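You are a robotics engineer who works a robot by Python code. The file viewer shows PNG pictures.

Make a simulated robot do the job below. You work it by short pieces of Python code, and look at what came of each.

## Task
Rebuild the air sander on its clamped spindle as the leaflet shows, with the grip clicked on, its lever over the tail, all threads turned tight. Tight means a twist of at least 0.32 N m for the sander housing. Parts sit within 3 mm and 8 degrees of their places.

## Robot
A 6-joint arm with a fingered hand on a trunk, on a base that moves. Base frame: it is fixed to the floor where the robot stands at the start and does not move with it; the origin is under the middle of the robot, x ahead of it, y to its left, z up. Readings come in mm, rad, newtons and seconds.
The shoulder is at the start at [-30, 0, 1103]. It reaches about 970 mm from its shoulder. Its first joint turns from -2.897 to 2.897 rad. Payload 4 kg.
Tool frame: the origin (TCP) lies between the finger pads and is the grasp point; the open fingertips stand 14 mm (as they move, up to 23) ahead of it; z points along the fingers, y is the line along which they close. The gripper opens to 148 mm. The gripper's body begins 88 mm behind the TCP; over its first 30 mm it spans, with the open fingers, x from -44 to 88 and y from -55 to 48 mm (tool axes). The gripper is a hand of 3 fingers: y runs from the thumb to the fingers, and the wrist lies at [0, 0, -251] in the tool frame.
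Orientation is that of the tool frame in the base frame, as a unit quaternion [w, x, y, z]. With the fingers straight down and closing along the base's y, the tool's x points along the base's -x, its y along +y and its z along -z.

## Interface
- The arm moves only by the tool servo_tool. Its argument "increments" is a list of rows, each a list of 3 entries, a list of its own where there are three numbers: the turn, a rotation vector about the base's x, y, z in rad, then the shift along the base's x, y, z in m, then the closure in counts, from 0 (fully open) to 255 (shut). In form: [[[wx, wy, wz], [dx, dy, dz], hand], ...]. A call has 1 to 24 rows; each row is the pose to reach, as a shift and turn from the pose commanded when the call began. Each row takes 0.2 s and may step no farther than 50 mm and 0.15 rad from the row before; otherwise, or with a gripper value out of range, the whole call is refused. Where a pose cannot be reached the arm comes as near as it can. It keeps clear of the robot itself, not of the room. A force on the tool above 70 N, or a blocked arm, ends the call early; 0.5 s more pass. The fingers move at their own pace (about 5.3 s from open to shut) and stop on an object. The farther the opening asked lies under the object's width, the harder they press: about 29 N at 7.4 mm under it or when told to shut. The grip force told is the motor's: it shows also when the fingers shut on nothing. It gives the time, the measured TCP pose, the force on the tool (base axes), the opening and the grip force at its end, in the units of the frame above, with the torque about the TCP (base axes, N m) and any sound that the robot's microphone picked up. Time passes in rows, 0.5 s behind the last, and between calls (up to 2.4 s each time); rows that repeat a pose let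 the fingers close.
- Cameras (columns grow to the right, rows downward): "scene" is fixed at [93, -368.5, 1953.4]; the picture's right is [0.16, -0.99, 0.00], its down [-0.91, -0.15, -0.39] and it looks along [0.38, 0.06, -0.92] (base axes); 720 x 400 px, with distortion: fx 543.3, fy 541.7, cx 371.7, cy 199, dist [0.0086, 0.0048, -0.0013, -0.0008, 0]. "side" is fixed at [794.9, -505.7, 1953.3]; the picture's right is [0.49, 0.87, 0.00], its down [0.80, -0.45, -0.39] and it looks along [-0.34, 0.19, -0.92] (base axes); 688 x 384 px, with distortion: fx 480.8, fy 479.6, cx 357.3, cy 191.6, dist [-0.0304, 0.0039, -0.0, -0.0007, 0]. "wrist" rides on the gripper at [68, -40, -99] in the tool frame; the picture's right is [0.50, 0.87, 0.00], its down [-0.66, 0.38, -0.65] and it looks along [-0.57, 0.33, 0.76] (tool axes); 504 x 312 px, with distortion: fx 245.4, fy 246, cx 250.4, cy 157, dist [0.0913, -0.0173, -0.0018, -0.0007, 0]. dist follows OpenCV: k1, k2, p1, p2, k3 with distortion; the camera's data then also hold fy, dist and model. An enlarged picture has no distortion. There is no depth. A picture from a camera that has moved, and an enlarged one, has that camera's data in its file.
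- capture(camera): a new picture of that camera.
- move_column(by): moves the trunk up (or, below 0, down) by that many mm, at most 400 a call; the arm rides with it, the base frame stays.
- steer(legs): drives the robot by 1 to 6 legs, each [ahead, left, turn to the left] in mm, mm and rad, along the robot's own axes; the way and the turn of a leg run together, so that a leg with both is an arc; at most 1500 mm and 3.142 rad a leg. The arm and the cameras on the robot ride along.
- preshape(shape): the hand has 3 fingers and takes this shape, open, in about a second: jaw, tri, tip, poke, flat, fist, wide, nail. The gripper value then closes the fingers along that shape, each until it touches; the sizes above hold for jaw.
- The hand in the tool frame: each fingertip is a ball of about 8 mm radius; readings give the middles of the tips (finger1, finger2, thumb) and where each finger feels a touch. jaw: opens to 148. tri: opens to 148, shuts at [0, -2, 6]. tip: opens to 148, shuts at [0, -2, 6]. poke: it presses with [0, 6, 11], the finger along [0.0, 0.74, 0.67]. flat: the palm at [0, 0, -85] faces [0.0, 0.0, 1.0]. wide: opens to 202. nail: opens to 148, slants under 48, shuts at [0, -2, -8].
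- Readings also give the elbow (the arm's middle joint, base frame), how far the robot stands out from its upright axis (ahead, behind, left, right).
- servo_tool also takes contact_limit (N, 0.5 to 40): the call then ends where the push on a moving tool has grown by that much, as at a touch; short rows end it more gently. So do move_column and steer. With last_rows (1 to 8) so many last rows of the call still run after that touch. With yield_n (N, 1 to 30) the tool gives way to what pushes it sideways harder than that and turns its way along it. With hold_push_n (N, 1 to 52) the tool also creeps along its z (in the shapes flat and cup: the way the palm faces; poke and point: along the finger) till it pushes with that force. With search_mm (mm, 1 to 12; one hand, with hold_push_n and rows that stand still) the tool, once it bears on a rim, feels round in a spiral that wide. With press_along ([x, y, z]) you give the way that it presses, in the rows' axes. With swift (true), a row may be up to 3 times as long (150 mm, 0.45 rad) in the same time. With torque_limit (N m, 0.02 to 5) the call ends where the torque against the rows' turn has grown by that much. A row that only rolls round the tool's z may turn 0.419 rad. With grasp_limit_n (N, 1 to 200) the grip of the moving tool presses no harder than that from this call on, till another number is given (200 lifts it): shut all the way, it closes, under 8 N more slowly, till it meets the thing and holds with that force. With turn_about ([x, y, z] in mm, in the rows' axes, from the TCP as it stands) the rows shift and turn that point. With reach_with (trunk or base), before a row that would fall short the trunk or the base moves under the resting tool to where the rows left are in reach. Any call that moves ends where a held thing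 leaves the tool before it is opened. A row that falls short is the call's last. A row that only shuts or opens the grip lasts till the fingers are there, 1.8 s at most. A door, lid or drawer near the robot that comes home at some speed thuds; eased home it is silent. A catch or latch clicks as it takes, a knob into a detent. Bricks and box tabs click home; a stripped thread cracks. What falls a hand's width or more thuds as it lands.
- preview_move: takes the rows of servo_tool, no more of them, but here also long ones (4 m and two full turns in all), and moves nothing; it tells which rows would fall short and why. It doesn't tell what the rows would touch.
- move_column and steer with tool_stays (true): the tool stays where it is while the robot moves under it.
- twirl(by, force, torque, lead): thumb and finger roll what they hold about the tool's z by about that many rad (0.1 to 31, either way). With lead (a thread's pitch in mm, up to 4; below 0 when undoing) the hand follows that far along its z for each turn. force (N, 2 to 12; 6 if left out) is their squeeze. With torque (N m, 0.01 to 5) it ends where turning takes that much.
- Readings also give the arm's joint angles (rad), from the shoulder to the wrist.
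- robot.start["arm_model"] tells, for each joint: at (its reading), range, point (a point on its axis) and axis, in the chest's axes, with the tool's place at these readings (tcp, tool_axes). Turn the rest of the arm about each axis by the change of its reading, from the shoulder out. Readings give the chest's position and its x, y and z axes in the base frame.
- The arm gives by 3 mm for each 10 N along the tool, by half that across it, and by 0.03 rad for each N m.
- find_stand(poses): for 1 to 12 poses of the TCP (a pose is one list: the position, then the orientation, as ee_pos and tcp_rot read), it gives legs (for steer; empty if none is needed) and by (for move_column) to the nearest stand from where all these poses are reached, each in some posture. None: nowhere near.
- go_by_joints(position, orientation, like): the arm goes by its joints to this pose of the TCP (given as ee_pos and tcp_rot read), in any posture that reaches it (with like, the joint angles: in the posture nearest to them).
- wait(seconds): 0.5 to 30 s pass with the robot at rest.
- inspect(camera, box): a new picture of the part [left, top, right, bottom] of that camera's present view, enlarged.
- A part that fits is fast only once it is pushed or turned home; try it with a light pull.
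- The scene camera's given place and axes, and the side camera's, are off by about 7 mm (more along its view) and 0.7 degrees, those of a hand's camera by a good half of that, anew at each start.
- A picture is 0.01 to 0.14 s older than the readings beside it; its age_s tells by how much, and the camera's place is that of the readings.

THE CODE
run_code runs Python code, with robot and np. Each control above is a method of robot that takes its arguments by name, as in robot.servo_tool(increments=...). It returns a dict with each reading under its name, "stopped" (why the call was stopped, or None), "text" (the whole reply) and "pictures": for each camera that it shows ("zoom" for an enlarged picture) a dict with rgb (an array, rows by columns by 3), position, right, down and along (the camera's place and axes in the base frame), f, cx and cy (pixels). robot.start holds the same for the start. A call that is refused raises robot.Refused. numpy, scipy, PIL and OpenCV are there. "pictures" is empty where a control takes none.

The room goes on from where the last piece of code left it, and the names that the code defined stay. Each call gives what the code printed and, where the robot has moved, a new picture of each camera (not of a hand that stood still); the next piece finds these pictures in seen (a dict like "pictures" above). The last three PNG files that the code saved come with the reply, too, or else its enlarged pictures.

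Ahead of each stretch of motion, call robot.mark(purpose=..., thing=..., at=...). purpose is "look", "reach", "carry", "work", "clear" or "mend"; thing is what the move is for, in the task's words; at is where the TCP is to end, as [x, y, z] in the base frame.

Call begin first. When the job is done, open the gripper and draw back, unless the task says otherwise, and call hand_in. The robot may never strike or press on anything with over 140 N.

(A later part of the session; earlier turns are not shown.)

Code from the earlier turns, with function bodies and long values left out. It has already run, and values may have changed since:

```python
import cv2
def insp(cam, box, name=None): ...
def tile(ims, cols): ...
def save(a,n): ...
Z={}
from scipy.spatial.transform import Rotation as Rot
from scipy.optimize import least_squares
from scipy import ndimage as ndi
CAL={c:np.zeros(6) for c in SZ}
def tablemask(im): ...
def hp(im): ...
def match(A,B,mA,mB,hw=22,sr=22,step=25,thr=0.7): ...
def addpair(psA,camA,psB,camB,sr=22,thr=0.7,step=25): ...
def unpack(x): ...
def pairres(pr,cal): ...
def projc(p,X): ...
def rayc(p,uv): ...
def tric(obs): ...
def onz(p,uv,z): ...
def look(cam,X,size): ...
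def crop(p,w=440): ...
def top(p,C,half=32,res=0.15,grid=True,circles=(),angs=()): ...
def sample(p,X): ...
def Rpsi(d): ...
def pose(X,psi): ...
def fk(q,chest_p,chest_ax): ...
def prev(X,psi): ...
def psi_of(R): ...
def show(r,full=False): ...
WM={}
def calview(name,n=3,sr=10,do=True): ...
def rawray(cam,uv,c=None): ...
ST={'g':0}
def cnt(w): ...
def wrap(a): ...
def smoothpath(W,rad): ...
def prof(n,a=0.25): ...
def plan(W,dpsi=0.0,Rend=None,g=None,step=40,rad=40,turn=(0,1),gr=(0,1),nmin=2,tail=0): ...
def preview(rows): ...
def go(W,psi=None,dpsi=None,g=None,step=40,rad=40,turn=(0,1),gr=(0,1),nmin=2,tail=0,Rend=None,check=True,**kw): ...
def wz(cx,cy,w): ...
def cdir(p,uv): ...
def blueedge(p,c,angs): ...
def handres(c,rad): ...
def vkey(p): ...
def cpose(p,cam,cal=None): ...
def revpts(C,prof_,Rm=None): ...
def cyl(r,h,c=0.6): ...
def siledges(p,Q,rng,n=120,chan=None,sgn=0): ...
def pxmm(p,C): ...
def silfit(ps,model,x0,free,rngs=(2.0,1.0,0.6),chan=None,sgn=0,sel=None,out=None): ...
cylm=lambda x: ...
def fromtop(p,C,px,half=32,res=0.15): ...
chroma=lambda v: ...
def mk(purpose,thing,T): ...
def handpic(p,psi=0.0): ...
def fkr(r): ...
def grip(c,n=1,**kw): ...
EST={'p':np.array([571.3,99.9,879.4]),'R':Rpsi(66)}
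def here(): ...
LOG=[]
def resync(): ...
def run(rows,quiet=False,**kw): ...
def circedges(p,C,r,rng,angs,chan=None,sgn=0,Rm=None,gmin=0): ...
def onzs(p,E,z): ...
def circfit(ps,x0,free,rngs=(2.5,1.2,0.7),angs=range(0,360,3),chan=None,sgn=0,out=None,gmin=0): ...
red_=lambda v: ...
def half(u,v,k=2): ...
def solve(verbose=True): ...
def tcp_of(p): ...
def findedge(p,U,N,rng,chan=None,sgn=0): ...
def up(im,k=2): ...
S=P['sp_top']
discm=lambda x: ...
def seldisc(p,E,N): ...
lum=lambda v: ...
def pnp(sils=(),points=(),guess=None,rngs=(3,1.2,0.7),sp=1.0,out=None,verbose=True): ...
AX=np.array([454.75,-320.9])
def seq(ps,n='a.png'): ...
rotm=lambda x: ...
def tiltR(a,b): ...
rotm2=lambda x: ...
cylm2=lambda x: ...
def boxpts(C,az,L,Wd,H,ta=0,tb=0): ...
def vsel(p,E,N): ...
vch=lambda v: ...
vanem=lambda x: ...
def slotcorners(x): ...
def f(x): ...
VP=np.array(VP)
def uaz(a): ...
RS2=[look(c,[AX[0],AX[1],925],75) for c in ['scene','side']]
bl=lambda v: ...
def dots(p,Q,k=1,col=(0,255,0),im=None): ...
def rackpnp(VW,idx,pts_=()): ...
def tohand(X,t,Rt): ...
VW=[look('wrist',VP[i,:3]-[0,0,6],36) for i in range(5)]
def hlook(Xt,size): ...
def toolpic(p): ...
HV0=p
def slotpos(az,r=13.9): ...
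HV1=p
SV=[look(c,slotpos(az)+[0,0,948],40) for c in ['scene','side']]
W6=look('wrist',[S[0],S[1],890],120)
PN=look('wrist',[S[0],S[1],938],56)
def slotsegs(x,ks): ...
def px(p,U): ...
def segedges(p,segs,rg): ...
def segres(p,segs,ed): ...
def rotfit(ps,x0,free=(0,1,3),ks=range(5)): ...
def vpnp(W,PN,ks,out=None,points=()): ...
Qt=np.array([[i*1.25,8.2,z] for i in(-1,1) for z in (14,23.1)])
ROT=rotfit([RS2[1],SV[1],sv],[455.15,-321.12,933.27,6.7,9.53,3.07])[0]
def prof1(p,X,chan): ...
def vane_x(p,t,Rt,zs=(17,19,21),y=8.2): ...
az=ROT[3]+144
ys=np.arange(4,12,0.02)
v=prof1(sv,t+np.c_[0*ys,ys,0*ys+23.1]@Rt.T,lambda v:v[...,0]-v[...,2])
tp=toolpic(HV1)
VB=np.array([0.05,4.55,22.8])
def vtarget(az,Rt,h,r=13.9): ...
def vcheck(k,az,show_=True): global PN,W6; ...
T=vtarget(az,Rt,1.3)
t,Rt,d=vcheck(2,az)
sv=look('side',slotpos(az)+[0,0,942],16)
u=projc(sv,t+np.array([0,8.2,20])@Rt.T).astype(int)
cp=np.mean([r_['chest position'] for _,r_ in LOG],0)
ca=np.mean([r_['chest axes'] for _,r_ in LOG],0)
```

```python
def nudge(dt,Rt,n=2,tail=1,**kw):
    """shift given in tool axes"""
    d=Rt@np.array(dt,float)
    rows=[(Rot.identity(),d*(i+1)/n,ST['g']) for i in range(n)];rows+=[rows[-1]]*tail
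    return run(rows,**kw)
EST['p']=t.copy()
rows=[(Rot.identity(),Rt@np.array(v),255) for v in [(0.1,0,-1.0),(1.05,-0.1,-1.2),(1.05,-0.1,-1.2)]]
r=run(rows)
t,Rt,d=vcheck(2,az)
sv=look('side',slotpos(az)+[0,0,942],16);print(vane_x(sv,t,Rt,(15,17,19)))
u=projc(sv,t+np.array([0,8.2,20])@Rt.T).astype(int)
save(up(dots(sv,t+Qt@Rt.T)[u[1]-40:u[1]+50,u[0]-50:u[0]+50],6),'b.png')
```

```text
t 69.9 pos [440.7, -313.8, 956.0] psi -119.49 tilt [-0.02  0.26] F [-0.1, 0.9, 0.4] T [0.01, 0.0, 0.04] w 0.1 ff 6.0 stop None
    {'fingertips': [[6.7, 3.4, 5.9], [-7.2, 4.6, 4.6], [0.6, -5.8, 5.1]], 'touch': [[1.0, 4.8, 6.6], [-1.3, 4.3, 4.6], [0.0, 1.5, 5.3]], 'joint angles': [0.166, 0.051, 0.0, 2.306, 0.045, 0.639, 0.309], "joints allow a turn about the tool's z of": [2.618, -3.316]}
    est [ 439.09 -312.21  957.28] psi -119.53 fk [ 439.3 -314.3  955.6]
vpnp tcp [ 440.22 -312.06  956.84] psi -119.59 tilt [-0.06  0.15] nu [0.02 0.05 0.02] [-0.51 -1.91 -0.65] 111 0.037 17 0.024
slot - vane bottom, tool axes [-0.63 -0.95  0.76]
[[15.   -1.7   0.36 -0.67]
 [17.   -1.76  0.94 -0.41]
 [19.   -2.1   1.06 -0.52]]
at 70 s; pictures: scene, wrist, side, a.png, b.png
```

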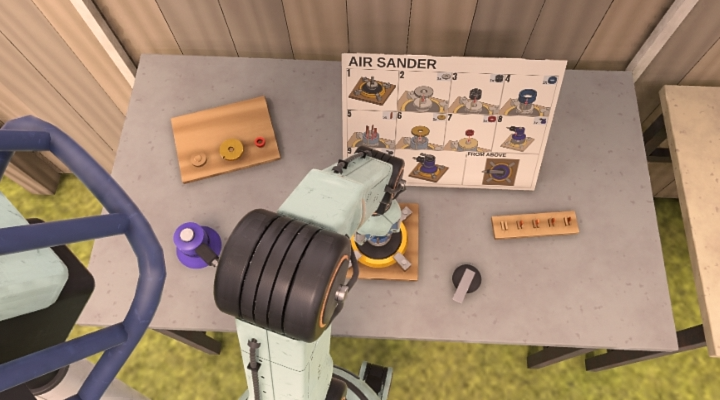

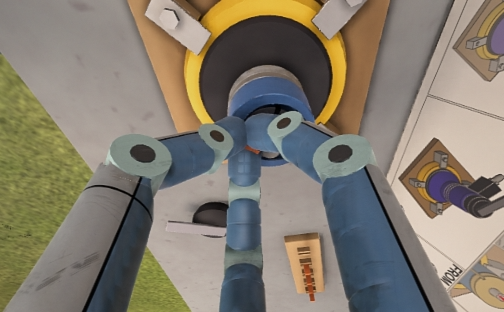

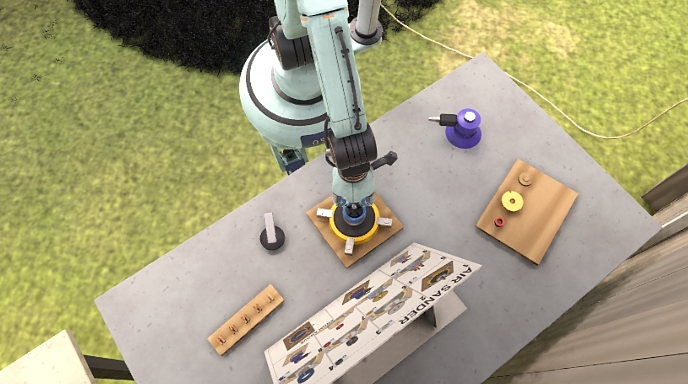

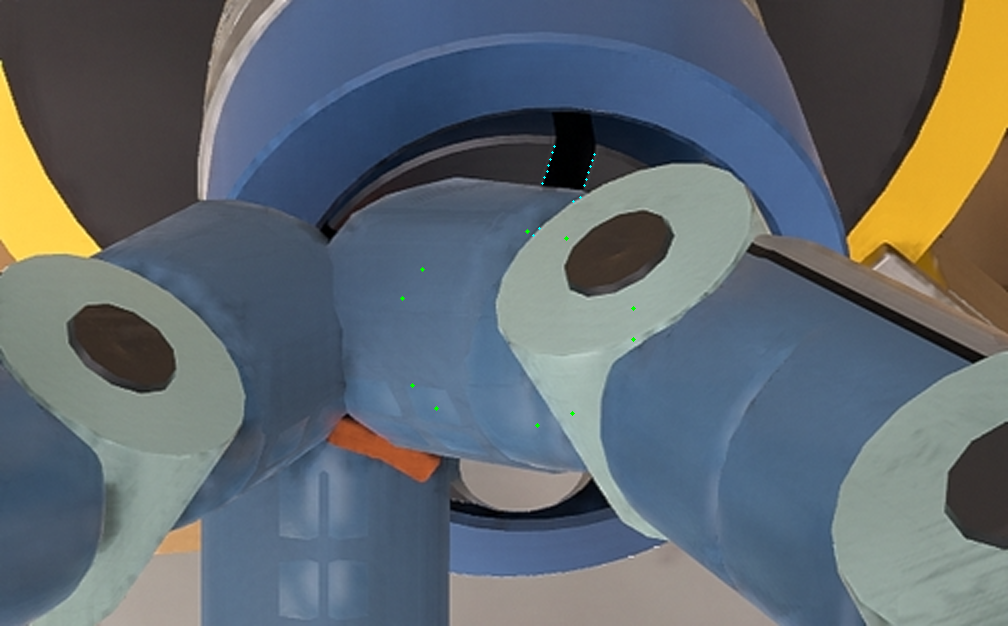

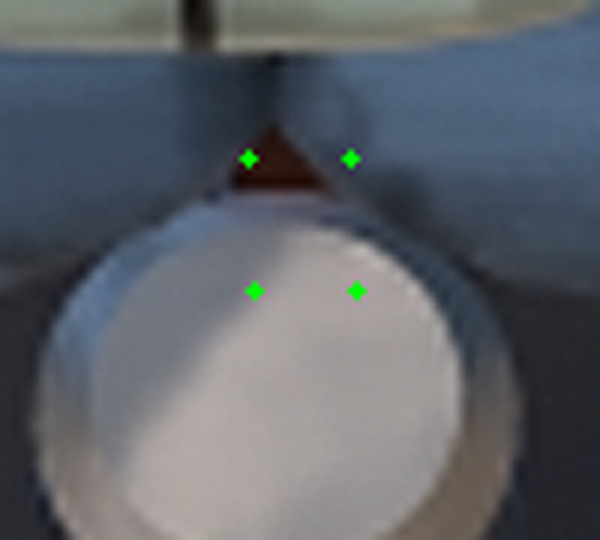

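```python
EST['p']=t.copy()
r=nudge([0,-0.1,0.8],Rt)
t,Rt,d=vcheck(2,az)
sv=look('side',slotpos(az)+[0,0,942],16);print(vane_x(sv,t,Rt,(15,17,19)))
u=projc(sv,t+np.array([0,8.2,20])@Rt.T).astype(int)
save(up(dots(sv,t+Qt@Rt.T)[u[1]-40:u[1]+50,u[0]-50:u[0]+50],6),'b.png')
```

```text
t 70.6 pos [439.8, -313.8, 956.0] psi -119.49 tilt [-0.02  0.26] F [-0.4, 0.0, 0.0] T [0.01, -0.02, 0.0] w 0.1 ff 5.7 stop None
    {'fingertips': [[6.7, 3.4, 5.9], [-7.2, 4.6, 4.6], [0.6, -5.8, 5.1]], 'touch': [[1.6, 4.1, 5.5], [-0.8, 3.3, 5.1], [0.0, 1.3, 4.9]], 'joint angles': [0.166, 0.052, 0.0, 2.306, 0.047, 0.637, 0.307], "joints allow a turn about the tool's z of": [2.618, -3.316]}
    est [ 440.13 -312.01  956.04] psi -119.53 fk [ 439.7 -314.2  955.3]
vpnp tcp [ 440.22 -311.99  955.74] psi -119.60 tilt [-0.1   0.13] nu [0.01 0.07 0.04] [-0.43 -1.37  0.25] 103 0.041 11 0.05
slot - vane bottom, tool axes [-0.67 -0.91 -0.34]
[[15.   -1.54  0.46 -0.54]
 [17.    1.94 -2.7  -0.38]
 [19.   -3.12  1.76 -0.68]]
at 71 s; pictures: scene, wrist, side, a.png, b.png
```

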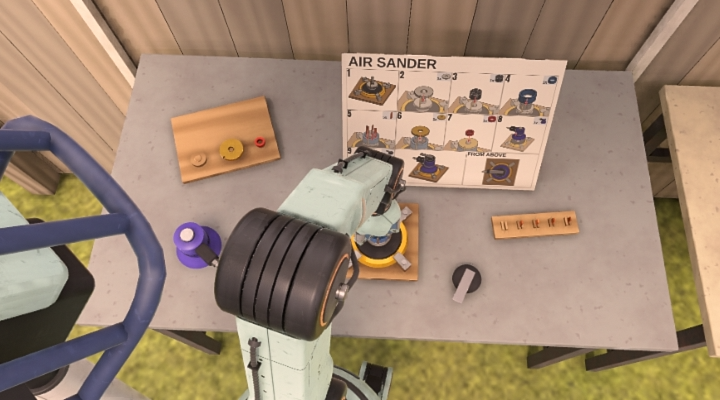

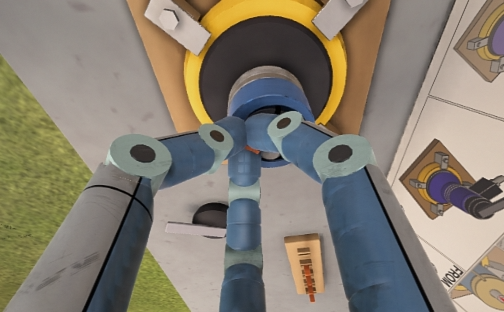

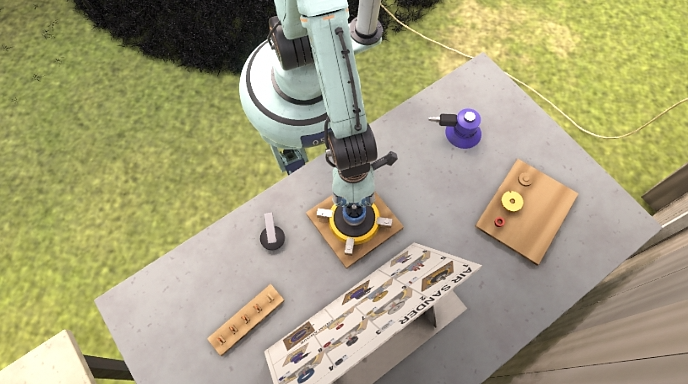

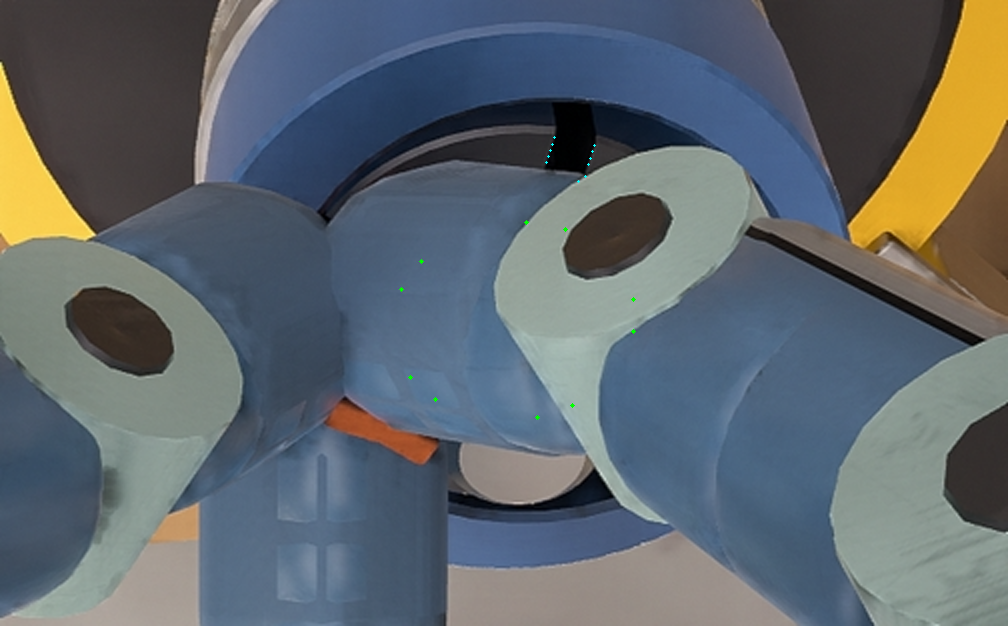

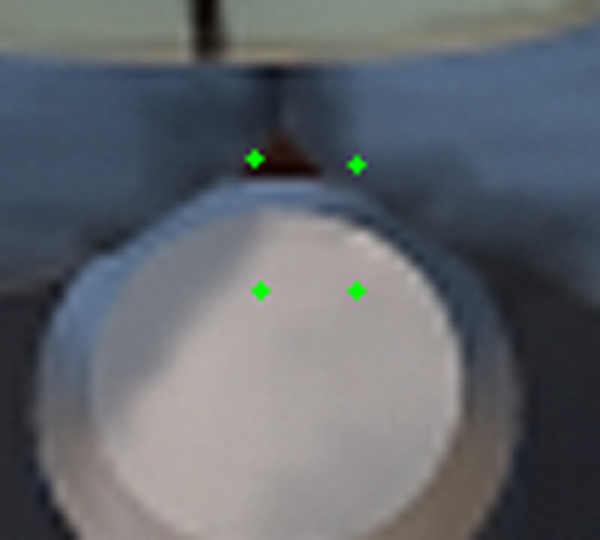

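```python
def vtop(p=None):
    """centroid and extreme corner of the orange top seen between the fingers, in mm of the picture"""
    p=p or hlook([0,4,14],30);im=p['rgb'].astype(float)
    m=(im[...,0]>1.6*im[...,1])&(im[...,0]>60);m[:150]=False
    l,n=ndi.label(m)
    if n==0: return None
    m=l==(np.argmax(ndi.sum(m,l,range(1,n+1)))+1);v,u=np.nonzero(m)
    tp=toolpic(p);X=onzs(tp,np.c_[u,v].astype(float),1.0)
    s=X[:,1]>X[:,1].max()-1.2
    return np.array([np.percentile(X[s,0],1),np.percentile(X[s,0],99),np.percentile(X[:,1],99.7)]).round(2)
print(vtop(HV0),vtop(HV1),vtop())
EST['p']=t.copy()
r=nudge([-0.5,-0.75,-0.15],Rt)
t,Rt,d=vcheck(2,az);print(vtop())
```

```text
[-1.33  1.03  8.32] [-1.54  0.77  8.72] [-1.49  0.76  9.  ]
t 71.3 pos [439.7, -315.0, 956.0] psi -119.49 tilt [-0.02  0.26] F [-0.5, 1.3, 0.3] T [-0.01, 0.02, 0.01] w 0.1 ff 6.4 stop None
    {'fingertips': [[6.7, 3.4, 5.9], [-7.2, 4.6, 4.6], [0.6, -5.8, 5.1]], 'touch': [[1.0, 3.8, 5.9], [-1.5, 3.2, 4.4], [-0.1, 1.6, 4.9]], 'joint angles': [0.166, 0.047, 0.0, 2.309, 0.047, 0.639, 0.305], "joints allow a turn about the tool's z of": [2.618, -3.316]}
    est [ 439.32 -312.06  955.89] psi -119.53 fk [ 438.4 -313.9  956.3]
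vpnp tcp [ 438.97 -312.28  956.84] psi -119.56 tilt [-0.02  0.26] nu [-0.01  0.04  0.02] [-0.58  0.15 -0.4 ] 96 0.033 14 0.024
slot - vane bottom, tool axes [0.13 0.03 0.76]
[-1.52  0.8   9.  ]
at 71 s; pictures: scene, wrist, side, a.png
```

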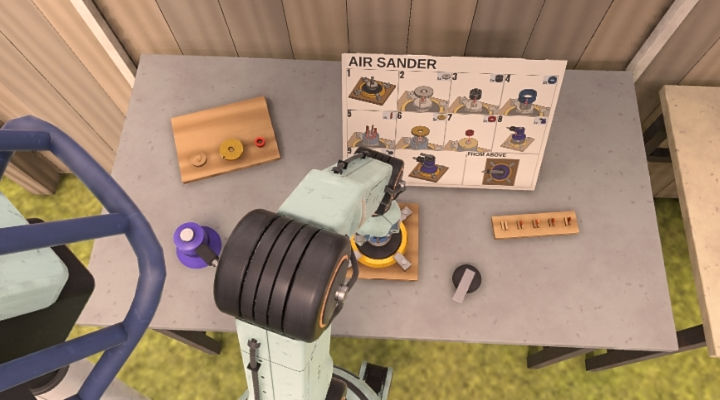

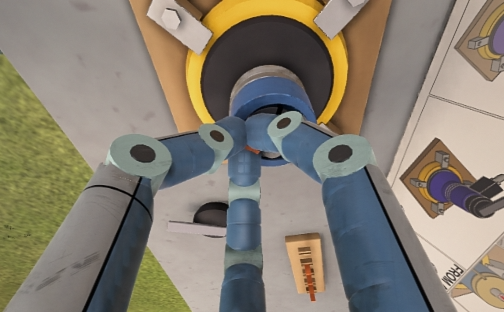

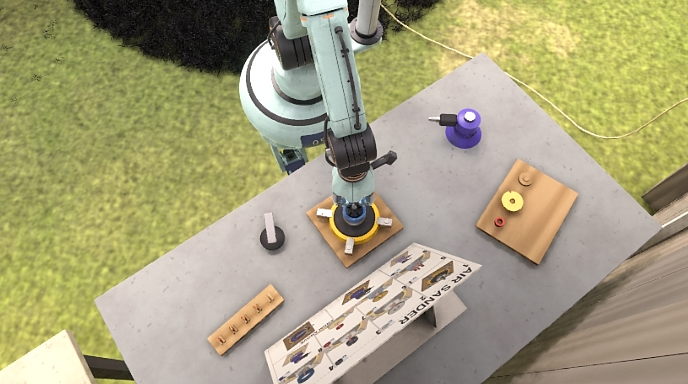

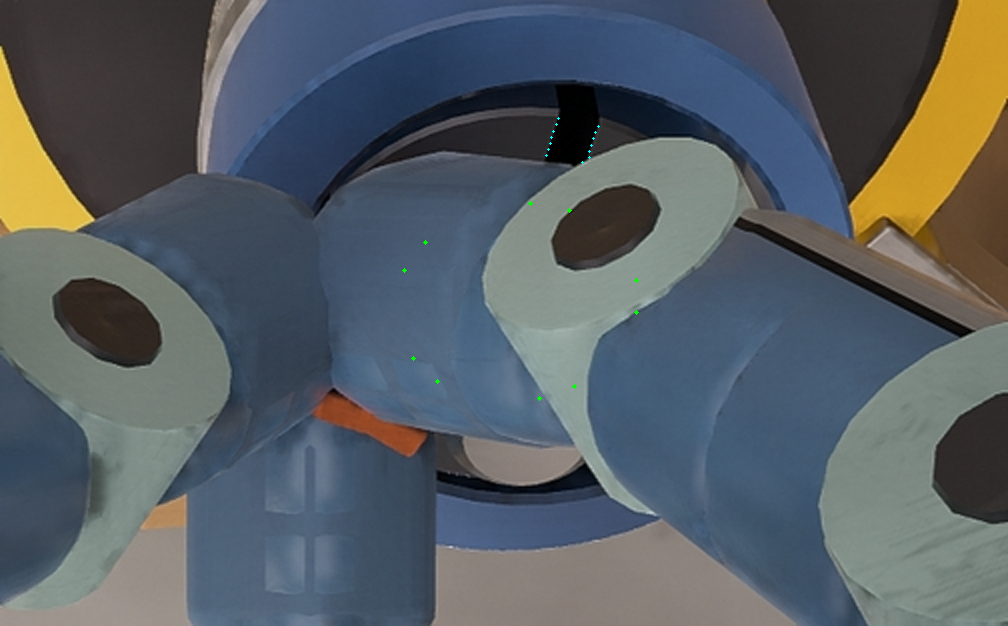

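```python
EST['p']=t.copy()
v0=vtop()
r=nudge([0.1,0,2.4],Rt,n=3,tail=2)
v1=vtop();print(v0,v1)
t,Rt,d=vcheck(2,az)
```

```text
t 72.4 pos [439.1, -313.0, 954.7] psi -119.49 tilt [-0.02  0.26] F [0.8, 0.3, -0.3] T [0.0, -0.01, -0.01] w 0.1 ff 6.3 stop None
    {'mean force': [0.21, 0.42, 0.23], 'fingertips': [[6.7, 3.4, 5.9], [-7.2, 4.6, 4.6], [1.0, -6.1, 5.7]], 'touch': [[1.0, 4.4, 5.4], [-1.3, 3.9, 4.9], [0.1, 1.9, 6.3]], 'joint angles': [0.166, 0.054, 0.0, 2.311, 0.047, 0.628, 0.305], "joints allow a turn about the tool's z of": [2.618, -3.316]}
    est [ 439.02 -312.19  954.44] psi -119.53 fk [ 439.1 -314.2  953.4]
[-1.52  0.84  9.  ] [-1.51  0.82  8.97]
vpnp tcp [ 439.13 -312.23  953.72] psi -119.54 tilt [-0.05  0.18] nu [0.01 0.04 0.02] [-0.27 -0.95 -0.79] 102 0.032 6 0.035
slot - vane bottom, tool axes [ 0.04 -0.09 -2.36]
at 72 s; pictures: scene, wrist, side, a.png
```

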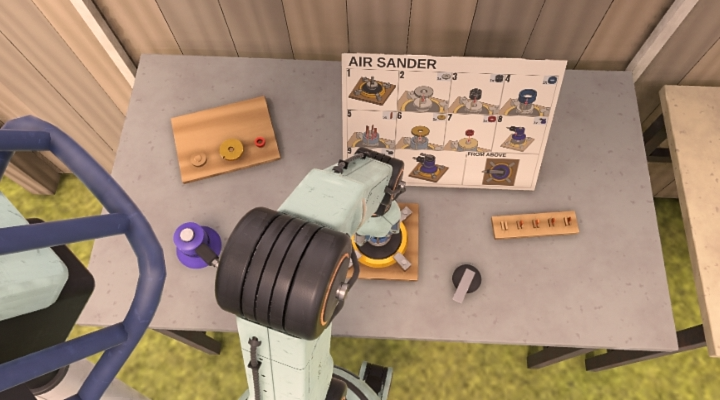

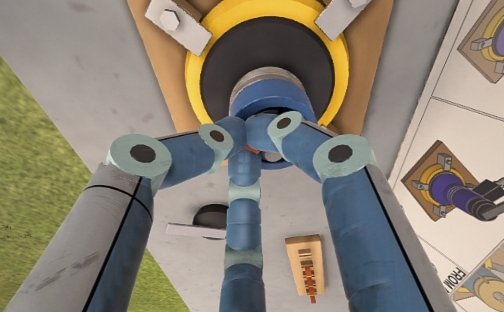

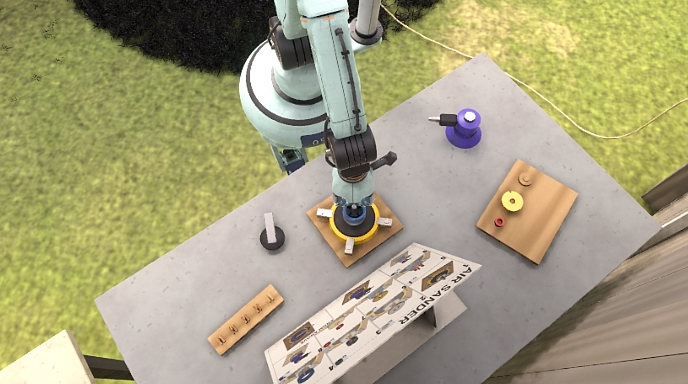

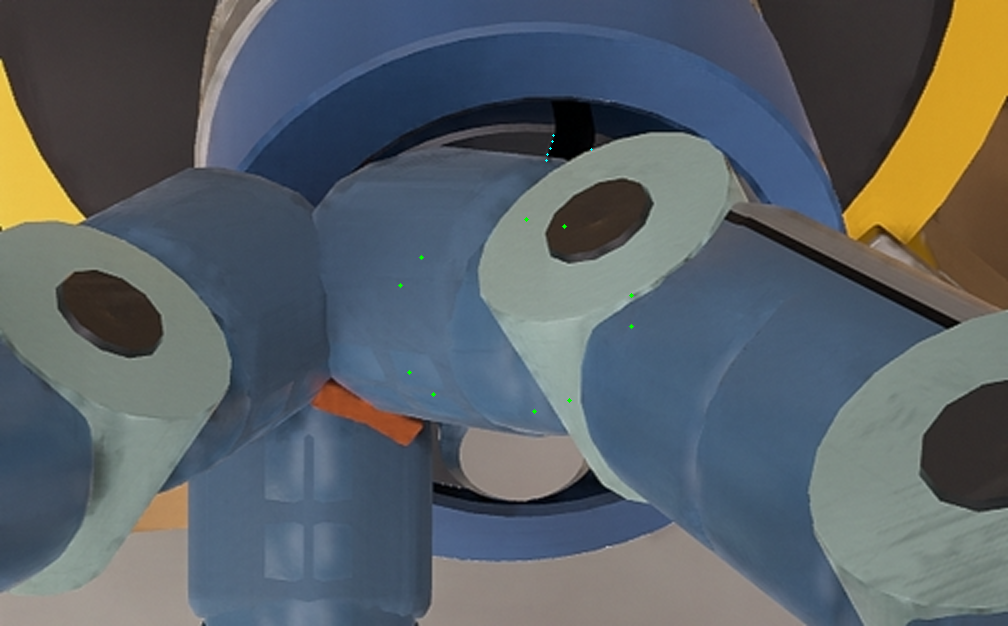

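```python
EST['p']=t.copy()
r=nudge([0,0,t[2]-949.8],Rt,n=3,tail=0,contact_limit=3)
v2=vtop();print(v2)
assert np.abs(v2-v1).max()<0.5
mk('clear','vane 1',EST['p'])
r=grip(cnt(13))
p=hlook([0,4,16],36);save(up(p['rgb']),'a.png')
```

```text
t 73.3 pos [438.2, -314.2, 950.3] psi -119.49 tilt [-0.02  0.26] F [0.3, 0.2, -0.4] T [-0.04, 0.0, 0.0] w 0.1 ff 5.6 stop None
    {'fingertips': [[6.7, 3.4, 5.9], [-7.2, 4.6, 4.6], [-0.1, -5.9, 7.0]], 'touch': [[1.3, 4.4, 5.3], [-1.2, 3.2, 4.7], [-0.2, 0.3, 5.9]], 'joint angles': [0.162, 0.063, 0.0, 2.316, 0.047, 0.618, 0.309], "joints allow a turn about the tool's z of": [2.618, -3.316]}
    est [ 439.13 -312.22  949.8 ] psi -119.53 fk [ 437.9 -312.8  949.1]
[-1.5   0.8   8.78]
t 74.3 pos [438.2, -314.2, 950.5] psi -119.49 tilt [-0.02  0.26] F [0.9, 0.5, 0.2] T [-0.01, 0.01, -0.01] w 13.7 ff 0.0 stop None
    {'mean force': [-0.21, -0.02, 0.06], 'fingertips': [[13.3, 7.4, 6.0], [-13.5, 7.9, 4.3], [0.4, -14.6, 6.5]], 'joint angles': [0.162, 0.061, 0.0, 2.316, 0.047, 0.618, 0.309], "joints allow a turn about the tool's z of": [2.618, -3.316]}
at 74 s; pictures: scene, wrist, side, a.png
```

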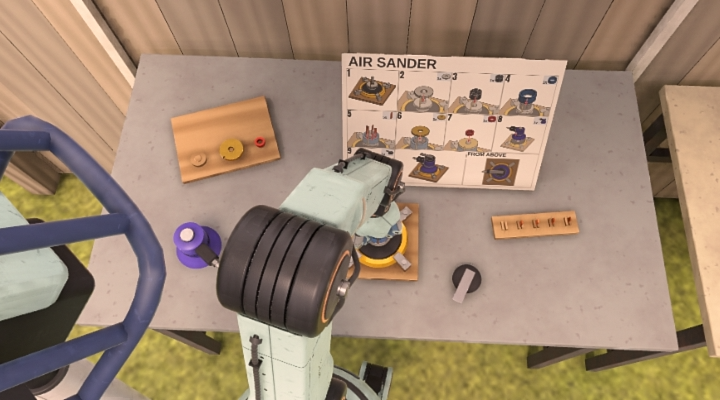

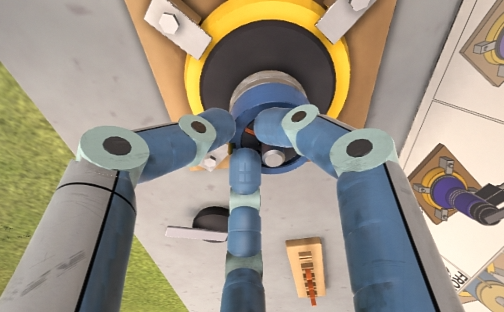

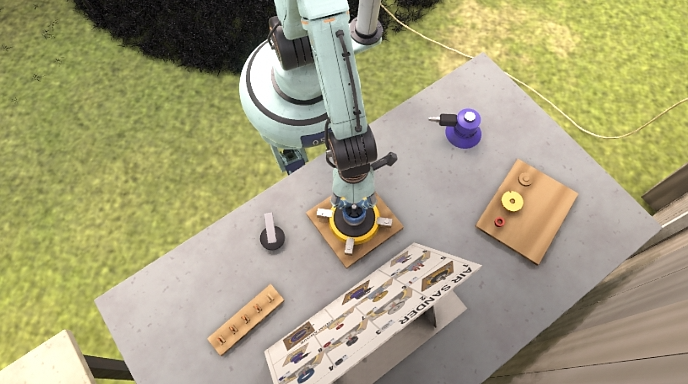

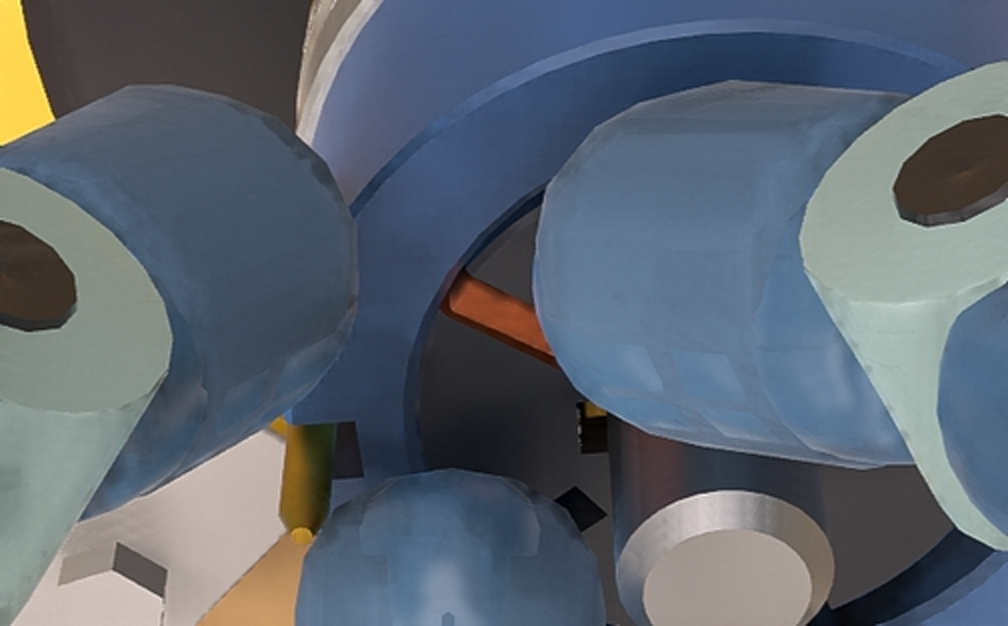

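```python
def racksel(p,E,N):
    a=px(p,E+3*N);b=px(p,E-3*N);c=lambda v:(v[:,0]-v[:,2])/(v.sum(1)+10)
    return (c(b)>0.14)&(c(b)<0.3)&(c(a)<0.11)&(c(a)>-0.01)&(a[:,1]<a[:,0]+2)
W1R=dict(WM['w1'][0],cam='wrist')
def rackm(x):
    return np.vstack([boxpts(x[:3]-[0,0,1],x[3],x[4],x[5],x[6]-2),boxpts(x[:3],x[3],x[4]-2,x[5]-2,x[6])])
RK,e=silfit([Z['sc_va'],Z['si_va'],W1R],rackm,[542.7,-645.4,861.9,13.8,50,176,12],range(7),rngs=(3,1.5,0.8),chan=chroma,sgn=-1,sel=racksel);print(RK.round(2),e)
def rackloc(i,show_=True):
    global VW
    idx=list(range(i,5));VW={j:look('wrist',VP[j,:3]-[0,0,6],36) for j in idx}
    Wf=insp('wrist',[84,0,420,208]);Wf['cam']='wrist';o=[]
    sils=[(VW[j],vanem(VP[j]),vch,1,vsel) for j in idx if 0<projc(VW[j],VP[j,:3])[1]<312]+[(Wf,rackm(RK),chroma,-1,racksel)]
    t,Rt=pnp(sils,rngs=(2.5,1.5,0.8,0.5),out=o);v=tohand(VP[i,:3],t,Rt);print('vane top in tool',v.round(2))
    if show_: save(tile([dots(VW[i],vanem(np.r_[VP[i,:6],21.5,0,0])),o[-1]],2),'a.png')
    return t,Rt,v
VP[:,4]=7.6;VP[:,5]=2.45
GV=np.array([0,4.0,3.6])
def vreach(i,psi,dpsi=None):
    t=EST['p'];T=VP[i,:3]-Rpsi(psi)@GV
    mk('reach','vane %d'%(i+1),T)
    return go([[t[0],t[1],1000],[T[0]-8,T[1]+30,970],T+[0,0,30],T+[0,0,13]],psi=psi,dpsi=dpsi,g=cnt(20),step=38,rad=28,turn=(0.12,0.92),gr=(0.35,0.7),tail=2)
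r=vreach(1,-76.2)
t,Rt,v=rackloc(1)
RS3=look('side',[AX[0],AX[1],930],60);print(rotfit([RS3],ROT,ks=[0,1,3,4]));save(top(RS3,ROT[:3],half=28,res=0.1),'b.png')
```

```text
[ 542.5  -645.41  861.94   14.7    49.02  179.62   11.42] 0.3617217702635511
16 rows to [ 530.75 -613.33  900.05]
t 77.7 pos [528.7, -615.0, 901.2] psi -76.19 tilt [ 0.18 -0.14] F [-0.2, 0.4, 0.5] T [0.01, 0.03, -0.02] w 19.7 ff 0.1 stop None
    {'mean force': [0.3, 0.01, -0.5], 'fingertips': [[15.0, 8.5, 6.5], [-15.0, 9.2, 5.1], [-0.4, -18.1, 6.2]], 'joint angles': [0.698, 0.616, 0.0, 1.574, 0.131, 0.836, -1.028], "joints allow a turn about the tool's z of": [4.014, -1.92]}
    est [ 530.75 -613.33  900.05] psi -76.20 fk [ 529.5 -616.1  901. ]
pnp tcp [ 530.04 -613.52  902.17] psi -76.24 tilt [ 0.17 -0.01] nu [-0.02  0.03  0.06] [-0.02 -0.31 -0.68] res [(113, 0.02), (83, 0.03), (125, 0.07), (127, 0.09), (42, 0.3)]
vane top in tool [ 0.04  4.69 18.74]
(array([ 455.06881819, -321.06977232,  933.27      ,    6.68603427,
          9.53      ,    3.07      ]), np.float64(0.015080002160237898), 136)
at 78 s; pictures: scene, wrist, side, a.png, b.png
```

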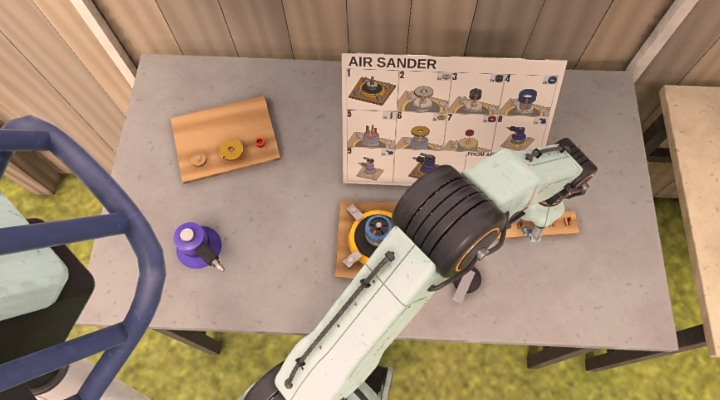

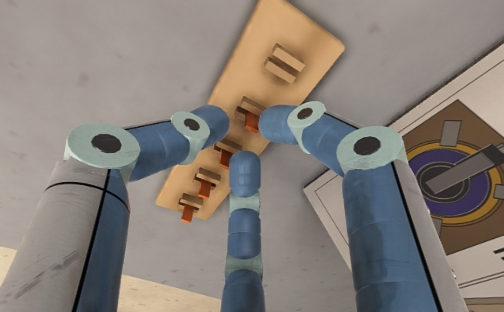

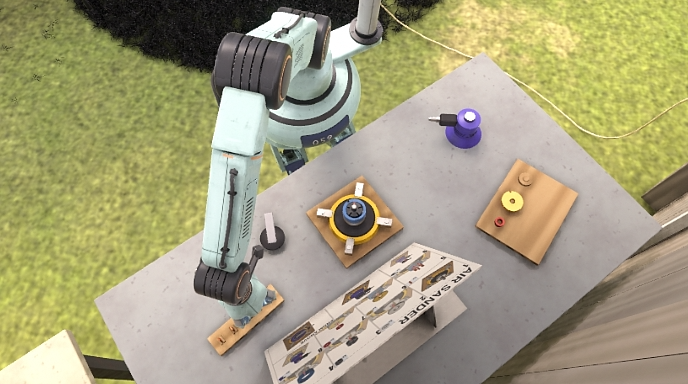

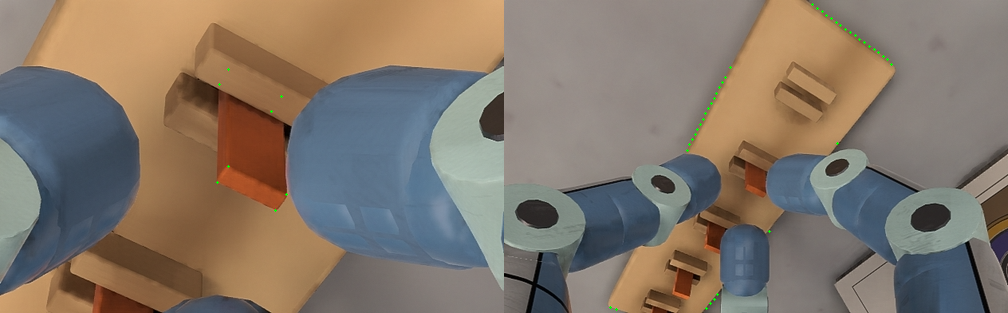

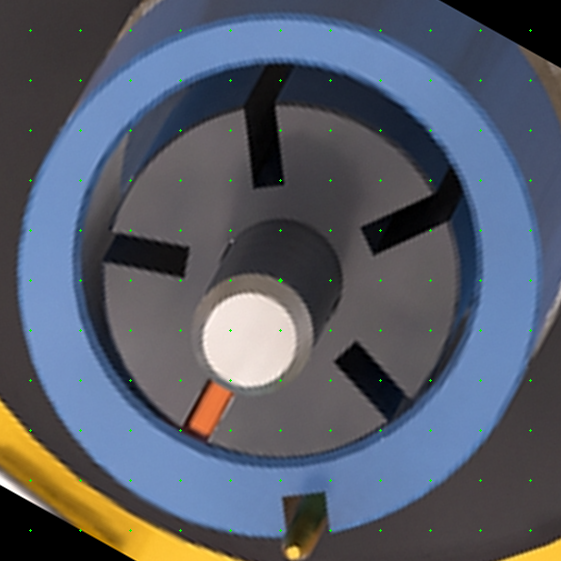

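```python
ROT=rotfit([RS3],ROT,ks=[0,1,3,4])[0]
t,Rt=pnp([(VW[j],vanem(VP[j]),vch,1,vsel) for j in range(1,5)],rngs=(2.5,1.5,0.8,0.5));print(tohand(VP[1,:3],t,Rt))
Wf=insp('wrist',[60,0,444,238]);Wf['cam']='wrist';o=[]
RK,e=silfit([Z['sc_va'],Z['si_va'],Wf],rackm,[542.7,-645.4,861.9,13.8,51,181,12],[0,1,4,5],rngs=(4,2.5,1.5),chan=chroma,sgn=-1,sel=racksel,out=o);print(RK.round(2),e)
save(tile(o,2),'b.png')
EST['p']=t.copy();T=VP[1,:3]-Rt@GV
r=go([T+[0,0,8],T],g=cnt(14),step=6,rad=4,tail=2)
t,Rt,v=rackloc(1)
```

```text
pnp tcp [ 530.11 -613.62  902.01] psi -76.25 tilt [ 0.22 -0.03] nu [-0.08  0.04  0.08] [-0.06 -0.45 -0.48] res [(112, 0.04), (83, 0.03), (125, 0.08), (127, 0.11)]
[ 0.16032503  4.62798742 18.57366217]
[ 542.62 -645.52  861.9    13.8    49.92  179.49   12.  ] 0.154965987387276
6 rows to [ 530.74 -613.32  887.04]
t 79.4 pos [530.4, -615.5, 885.6] psi -76.19 tilt [ 0.18 -0.14] F [-0.6, 0.1, -0.2] T [0.05, 0.01, 0.0] w 12.5 ff 0.1 stop None
    {'mean force': [0.07, -0.07, 0.05], 'fingertips': [[12.9, 7.3, 5.8], [-12.8, 7.4, 5.6], [-0.2, -13.6, 5.8]], 'joint angles': [0.693, 0.642, 0.0, 1.578, 0.134, 0.806, -1.028], "joints allow a turn about the tool's z of": [4.014, -1.92]}
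    est [ 530.74 -613.32  887.04] psi -76.20 fk [ 530.4 -615.3  885.1]
pnp tcp [ 531.05 -613.25  888.23] psi -76.30 tilt [0.16 0.03] nu [0.08 0.04 0.12] [ 1.77 -0.23 -2.32] res [(89, 0.13), (107, 0.04), (117, 0.04), (125, 0.09), (47, 0.12)]
vane top in tool [0.01 3.68 4.79]
at 79 s; pictures: scene, wrist, side, b.png, a.png
```

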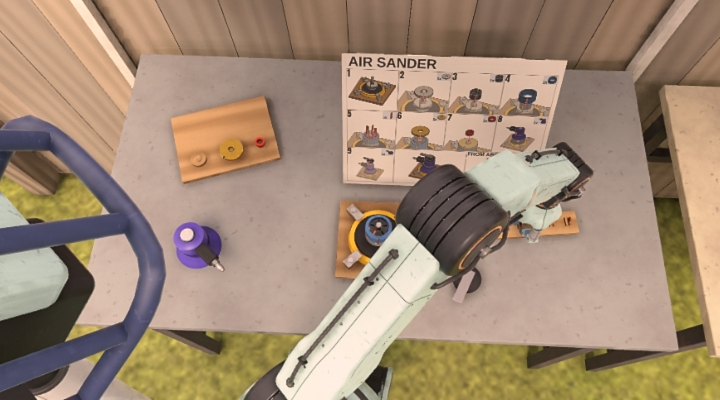

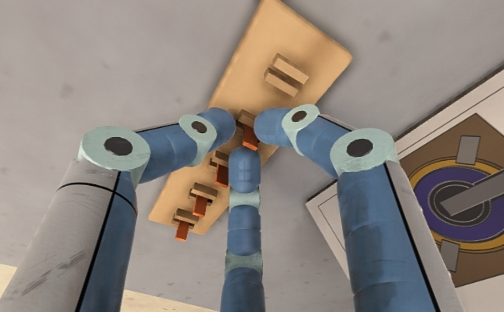

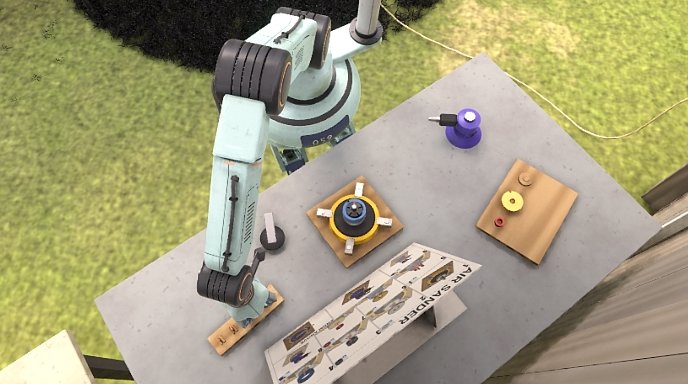

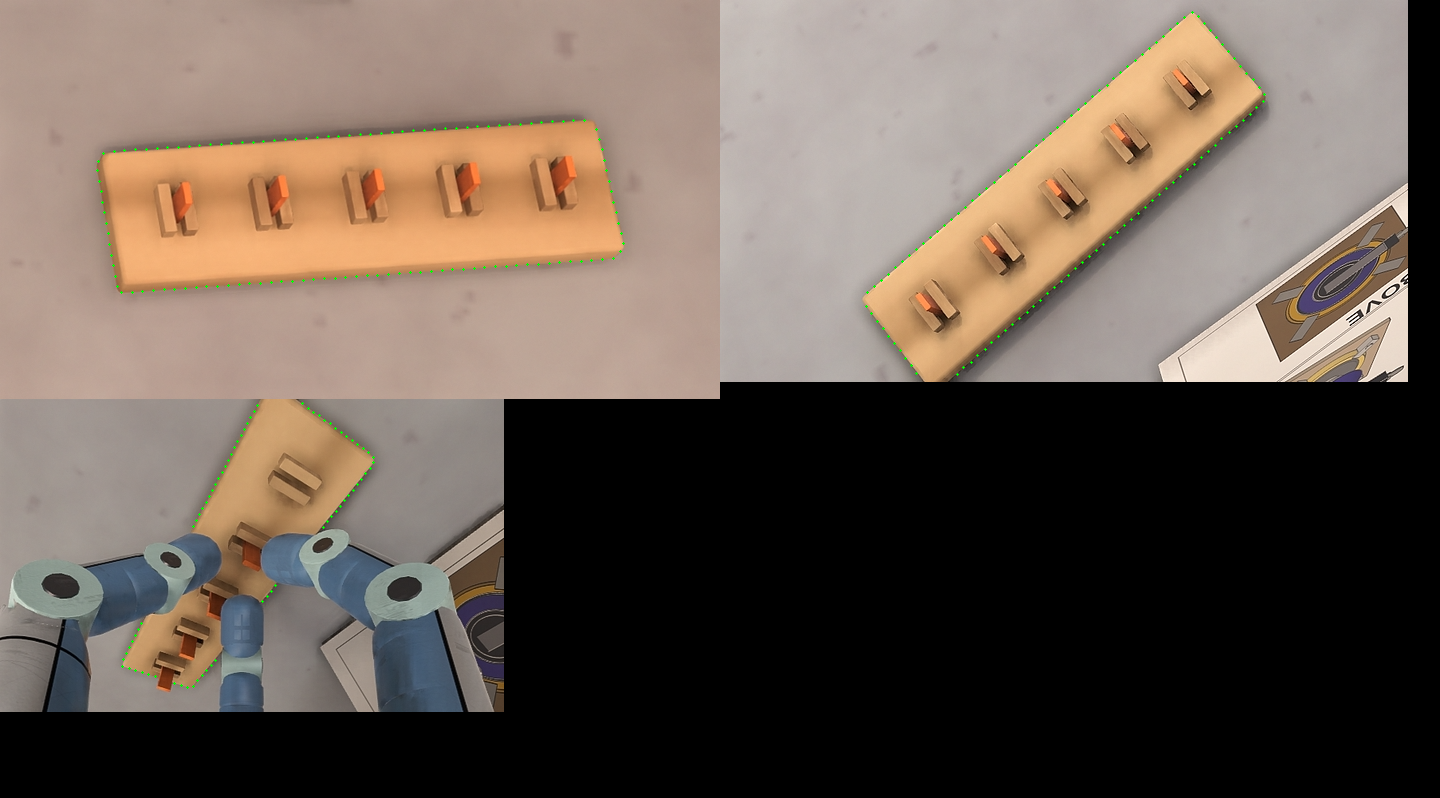

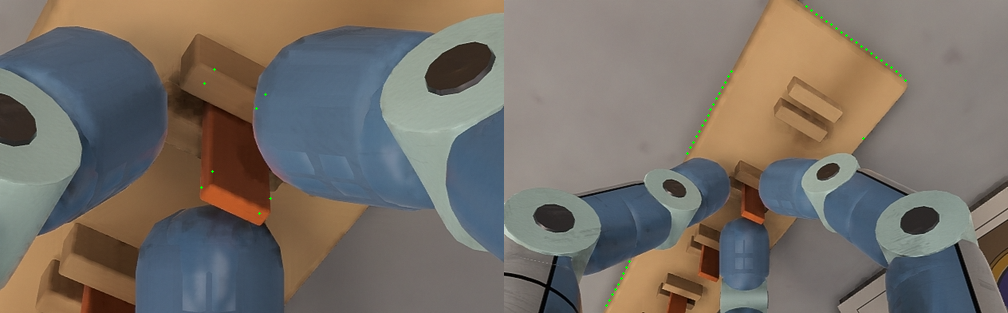

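```python
def pnp(sils=(),points=(),init=(),rngs=(3,1.2,0.7),sp=1.0,out=None,verbose=True):
    p0=(list(sils)+list(points))[0][0];key=vkey(p0);CAL['nu'][key]=np.zeros(6)
    NS=np.array([0.0012]*3+[sp]*3)
    if len(init): pnp(points=init,rngs=(1,),verbose=False)
    for rg in rngs:
        ed=[]
        for p,Q,chan,sgn,sel in sils:
            k=pxmm(p,Q.mean(0));E,N=siledges(p,Q,max(rg*k,2),n=160,chan=chan,sgn=sgn)
            if sel is not None: m=sel(p,E,N);E=E[m];N=N[m]
            ed.append((E,N,k))
        def f(n,raw=False):
            CAL['nu'][key]=n;r=[n/NS];rw=[]
            for (p,Q,*_),(E,N,k) in zip(sils,ed):
                if len(E)==0: rw.append([]);continue
                e=((E*N).sum(1)-(projc(p,Q)@N.T).max(0))/k;rw.append(e);e=e/0.2
                r.append(np.sign(e)*np.sqrt(np.log1p(e**2))*0.7)
            for p,uv,X in points:
                e=(projc(p,X)-uv)/pxmm(p,X);rw.append(e);r.append(e/0.08)
            return rw if raw else np.concatenate(r)
        s=least_squares(f,CAL['nu'][key],x_scale=NS);rw=f(s.x,True)
    t,Rt=tcp_of(p0)
    if verbose: print('pnp tcp',t.round(2),'psi %.2f'%psi_of(Rt),'tilt',np.degrees(Rt[:2,2]).round(2),'nu',np.degrees(s.x[:3]).round(2),s.x[3:].round(2),'res',[(len(e),round(float(np.median(np.abs(e))),2)) if len(e) else 0 for e in rw])
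    if out is not None:
        for (p,*_),(E,N,k) in zip(sils,ed):
            im=p['rgb'].copy()
            for e in E: cv2.circle(im,(int(round(e[0])),int(round(e[1]))),1,(0,255,0),-1)
            out.append(im)
    return t,Rt
def vcorner(p,j):
    im=p['rgb'].astype(float);m=(im[...,0]>1.75*im[...,1])&(im[...,0]>45);l,n=ndi.label(ndi.binary_opening(m))
    c=projc(p,VP[j,:3]-[0,0,5]);v,u=np.nonzero(l);k=l[v,u][np.argmin((u-c[0])**2+(v-c[1])**2)]
    v,u=np.nonzero(l==k);s=v+0.3*u;i=s>s.max()-1
    Q=boxpts(VP[j,:3]-[0,0,0.1],VP[j,3],7.4,2.25,5);uv=projc(p,Q)
    return (p,np.array([u[i].mean(),v[i].mean()]),Q[np.argmax(uv[:,1]+0.3*uv[:,0])])
def rackloc(i,show_=True):
    global VW
    idx=list(range(i,5));VW={j:look('wrist',VP[j,:3]-[0,0,6],36) for j in idx}
    Wf=insp('wrist',[84,0,420,208]);Wf['cam']='wrist';o=[]
    sils=[(VW[j],vanem(VP[j]),vch,1,vsel) for j in idx if 0<projc(VW[j],VP[j,:3])[1]<312]+[(Wf,rackm(RK),chroma,-1,racksel)]
    t,Rt=pnp(sils,init=[vcorner(VW[i],i)],rngs=(1.5,0.8,0.5),out=o);v=tohand(VP[i,:3],t,Rt);print('vane top in tool',v.round(2))
    if show_: save(tile([dots(VW[i],vanem(np.r_[VP[i,:6],21.5,0,0])),o[-1]],2),'a.png')
    return t,Rt,v
t,Rt,v=rackloc(1)
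```

```text
pnp tcp [ 531.09 -613.24  885.82] psi -76.30 tilt [ 0.03 -0.3 ] nu [-0.07 -0.2  -0.1 ] [ 2.35 -2.14 -0.5 ] res [(112, 0.13), (123, 0.14), (125, 0.07), (129, 0.11), (80, 0.21)]
vane top in tool [0.01 3.65 2.37]
at 79 s; pictures: a.png
```

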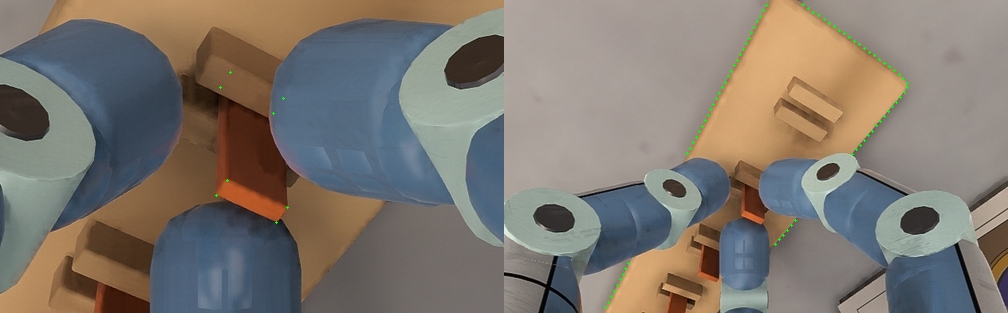

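```python
def vgrip(t,Rt,v,lim=0.45):
    EST['p']=t.copy();d=v-GV;d[np.abs(d)<lim]=0
    if np.any(d):
        x=Rt@d;r=run([(Rot.identity(),x,ST['g']),(Rot.identity(),x,255),(Rot.identity(),x,255)],grasp_limit_n=6)
    else: r=grip(255,2,grasp_limit_n=6)
    print('vtop',vtop());assert len(r.get('touch',[]))>=2
def vcarry(i,k,dpsi=None,h=7):
    global az
    az=ROT[3]+72*k;psi=az-270;t=EST['p'];T=vtarget(az,Rpsi(psi),h)
    mk('carry','vane %d'%(i+1),T-[0,0,h+7])
    if dpsi is None: dpsi=wrap(psi-psi_of(EST['R']))
    # slow out of the rack, then the long way
    r0=[(Rot.identity(),np.array([0,0,z]),255) for z in (3,9)]
    EST['p']=t+[0,0,9]
    rows=plan([[t[0],t[1],975],[T[0],T[1]-10,1008],T+[0,0,25],T],dpsi,Rpsi(psi),255,38,35,(0.1,0.88),tail=3)
    EST['p']=t.copy();rows=r0+[(R_,x+[0,0,9],g) for R_,x,g in rows]
    assert preview(rows).startswith('every row')
    return run(rows)
vgrip(t,Rt,v)
VB=np.array([0.0,3.6,24.2])
r=vcarry(1,3)
t,Rt,d=vcheck(3,az);p=hlook([0,4,14],30);print(vtop(p))
Q=np.array([[i*1.25,VB[1]+j*3.8,z] for i in(-1,1) for j in(-1,1) for z in (VB[2]-21.5,VB[2])])
save(dots(toolpic(p),Q,2),'b.png')
SV=[look(c,slotpos(az)+[0,0,944],30) for c in ['scene','side']]
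save(tile([dots(q,t+Q[1::2]@Rt.T) for q in SV],2),'c.png')
```

```text
t 80.7 pos [530.8, -615.2, 885.8] psi -76.19 tilt [ 0.18 -0.14] F [-1.6, -0.6, -0.8] T [-0.03, 0.05, -0.02] w 1.9 ff 6.1 stop None
    {'mean force': [0.02, -0.26, 0.56], 'fingertips': [[7.2, 3.9, 4.6], [-7.5, 2.8, 4.9], [-0.3, -5.7, 5.1]], 'touch': [[2.2, 4.1, 4.9], [-0.7, 3.2, 5.2], [0.3, -0.1, 5.7]], 'joint angles': [0.693, 0.641, 0.0, 1.578, 0.134, 0.808, -1.028], "joints allow a turn about the tool's z of": [4.014, -1.92]}
    est [ 531.09 -613.23  887.05] psi -76.20 fk [ 530.3 -615.   885.7]
vtop [0.06 0.84 7.62]
t 84.6 pos [442.6, -332.8, 964.8] psi -47.65 tilt [-0.16  0.2 ] F [0.5, -0.9, -0.8] T [-0.03, -0.02, 0.01] w 1.8 ff 5.7 stop None
    {'mean force': [-0.32, -0.26, -0.05], 'fingertips': [[8.2, 4.1, 5.3], [-5.5, 2.4, 5.2], [-0.3, -5.7, 5.1]], 'touch': [[1.8, 3.9, 5.4], [-0.3, 3.0, 4.8], [-0.3, 0.0, 5.1]], 'joint angles': [0.222, 0.049, 0.0, 2.278, 0.056, 0.67, -1.011], "joints allow a turn about the tool's z of": [4.014, -1.92]}
    est [ 442.2  -332.93  964.47] psi -47.31 fk [ 442.5 -333.8  963.5]
vpnp tcp [ 442.46 -332.42  964.13] psi -47.54 tilt [-0.05  0.08] nu [-0.1   0.    0.02] [-0.92 -0.97 -0.22] 101 0.073 33 0.022
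slot - vane bottom, tool axes [-0.25 -0.54  6.66]
[0.26 0.91 7.58]
at 85 s; pictures: scene, wrist, side, a.png, b.png, c.png
```

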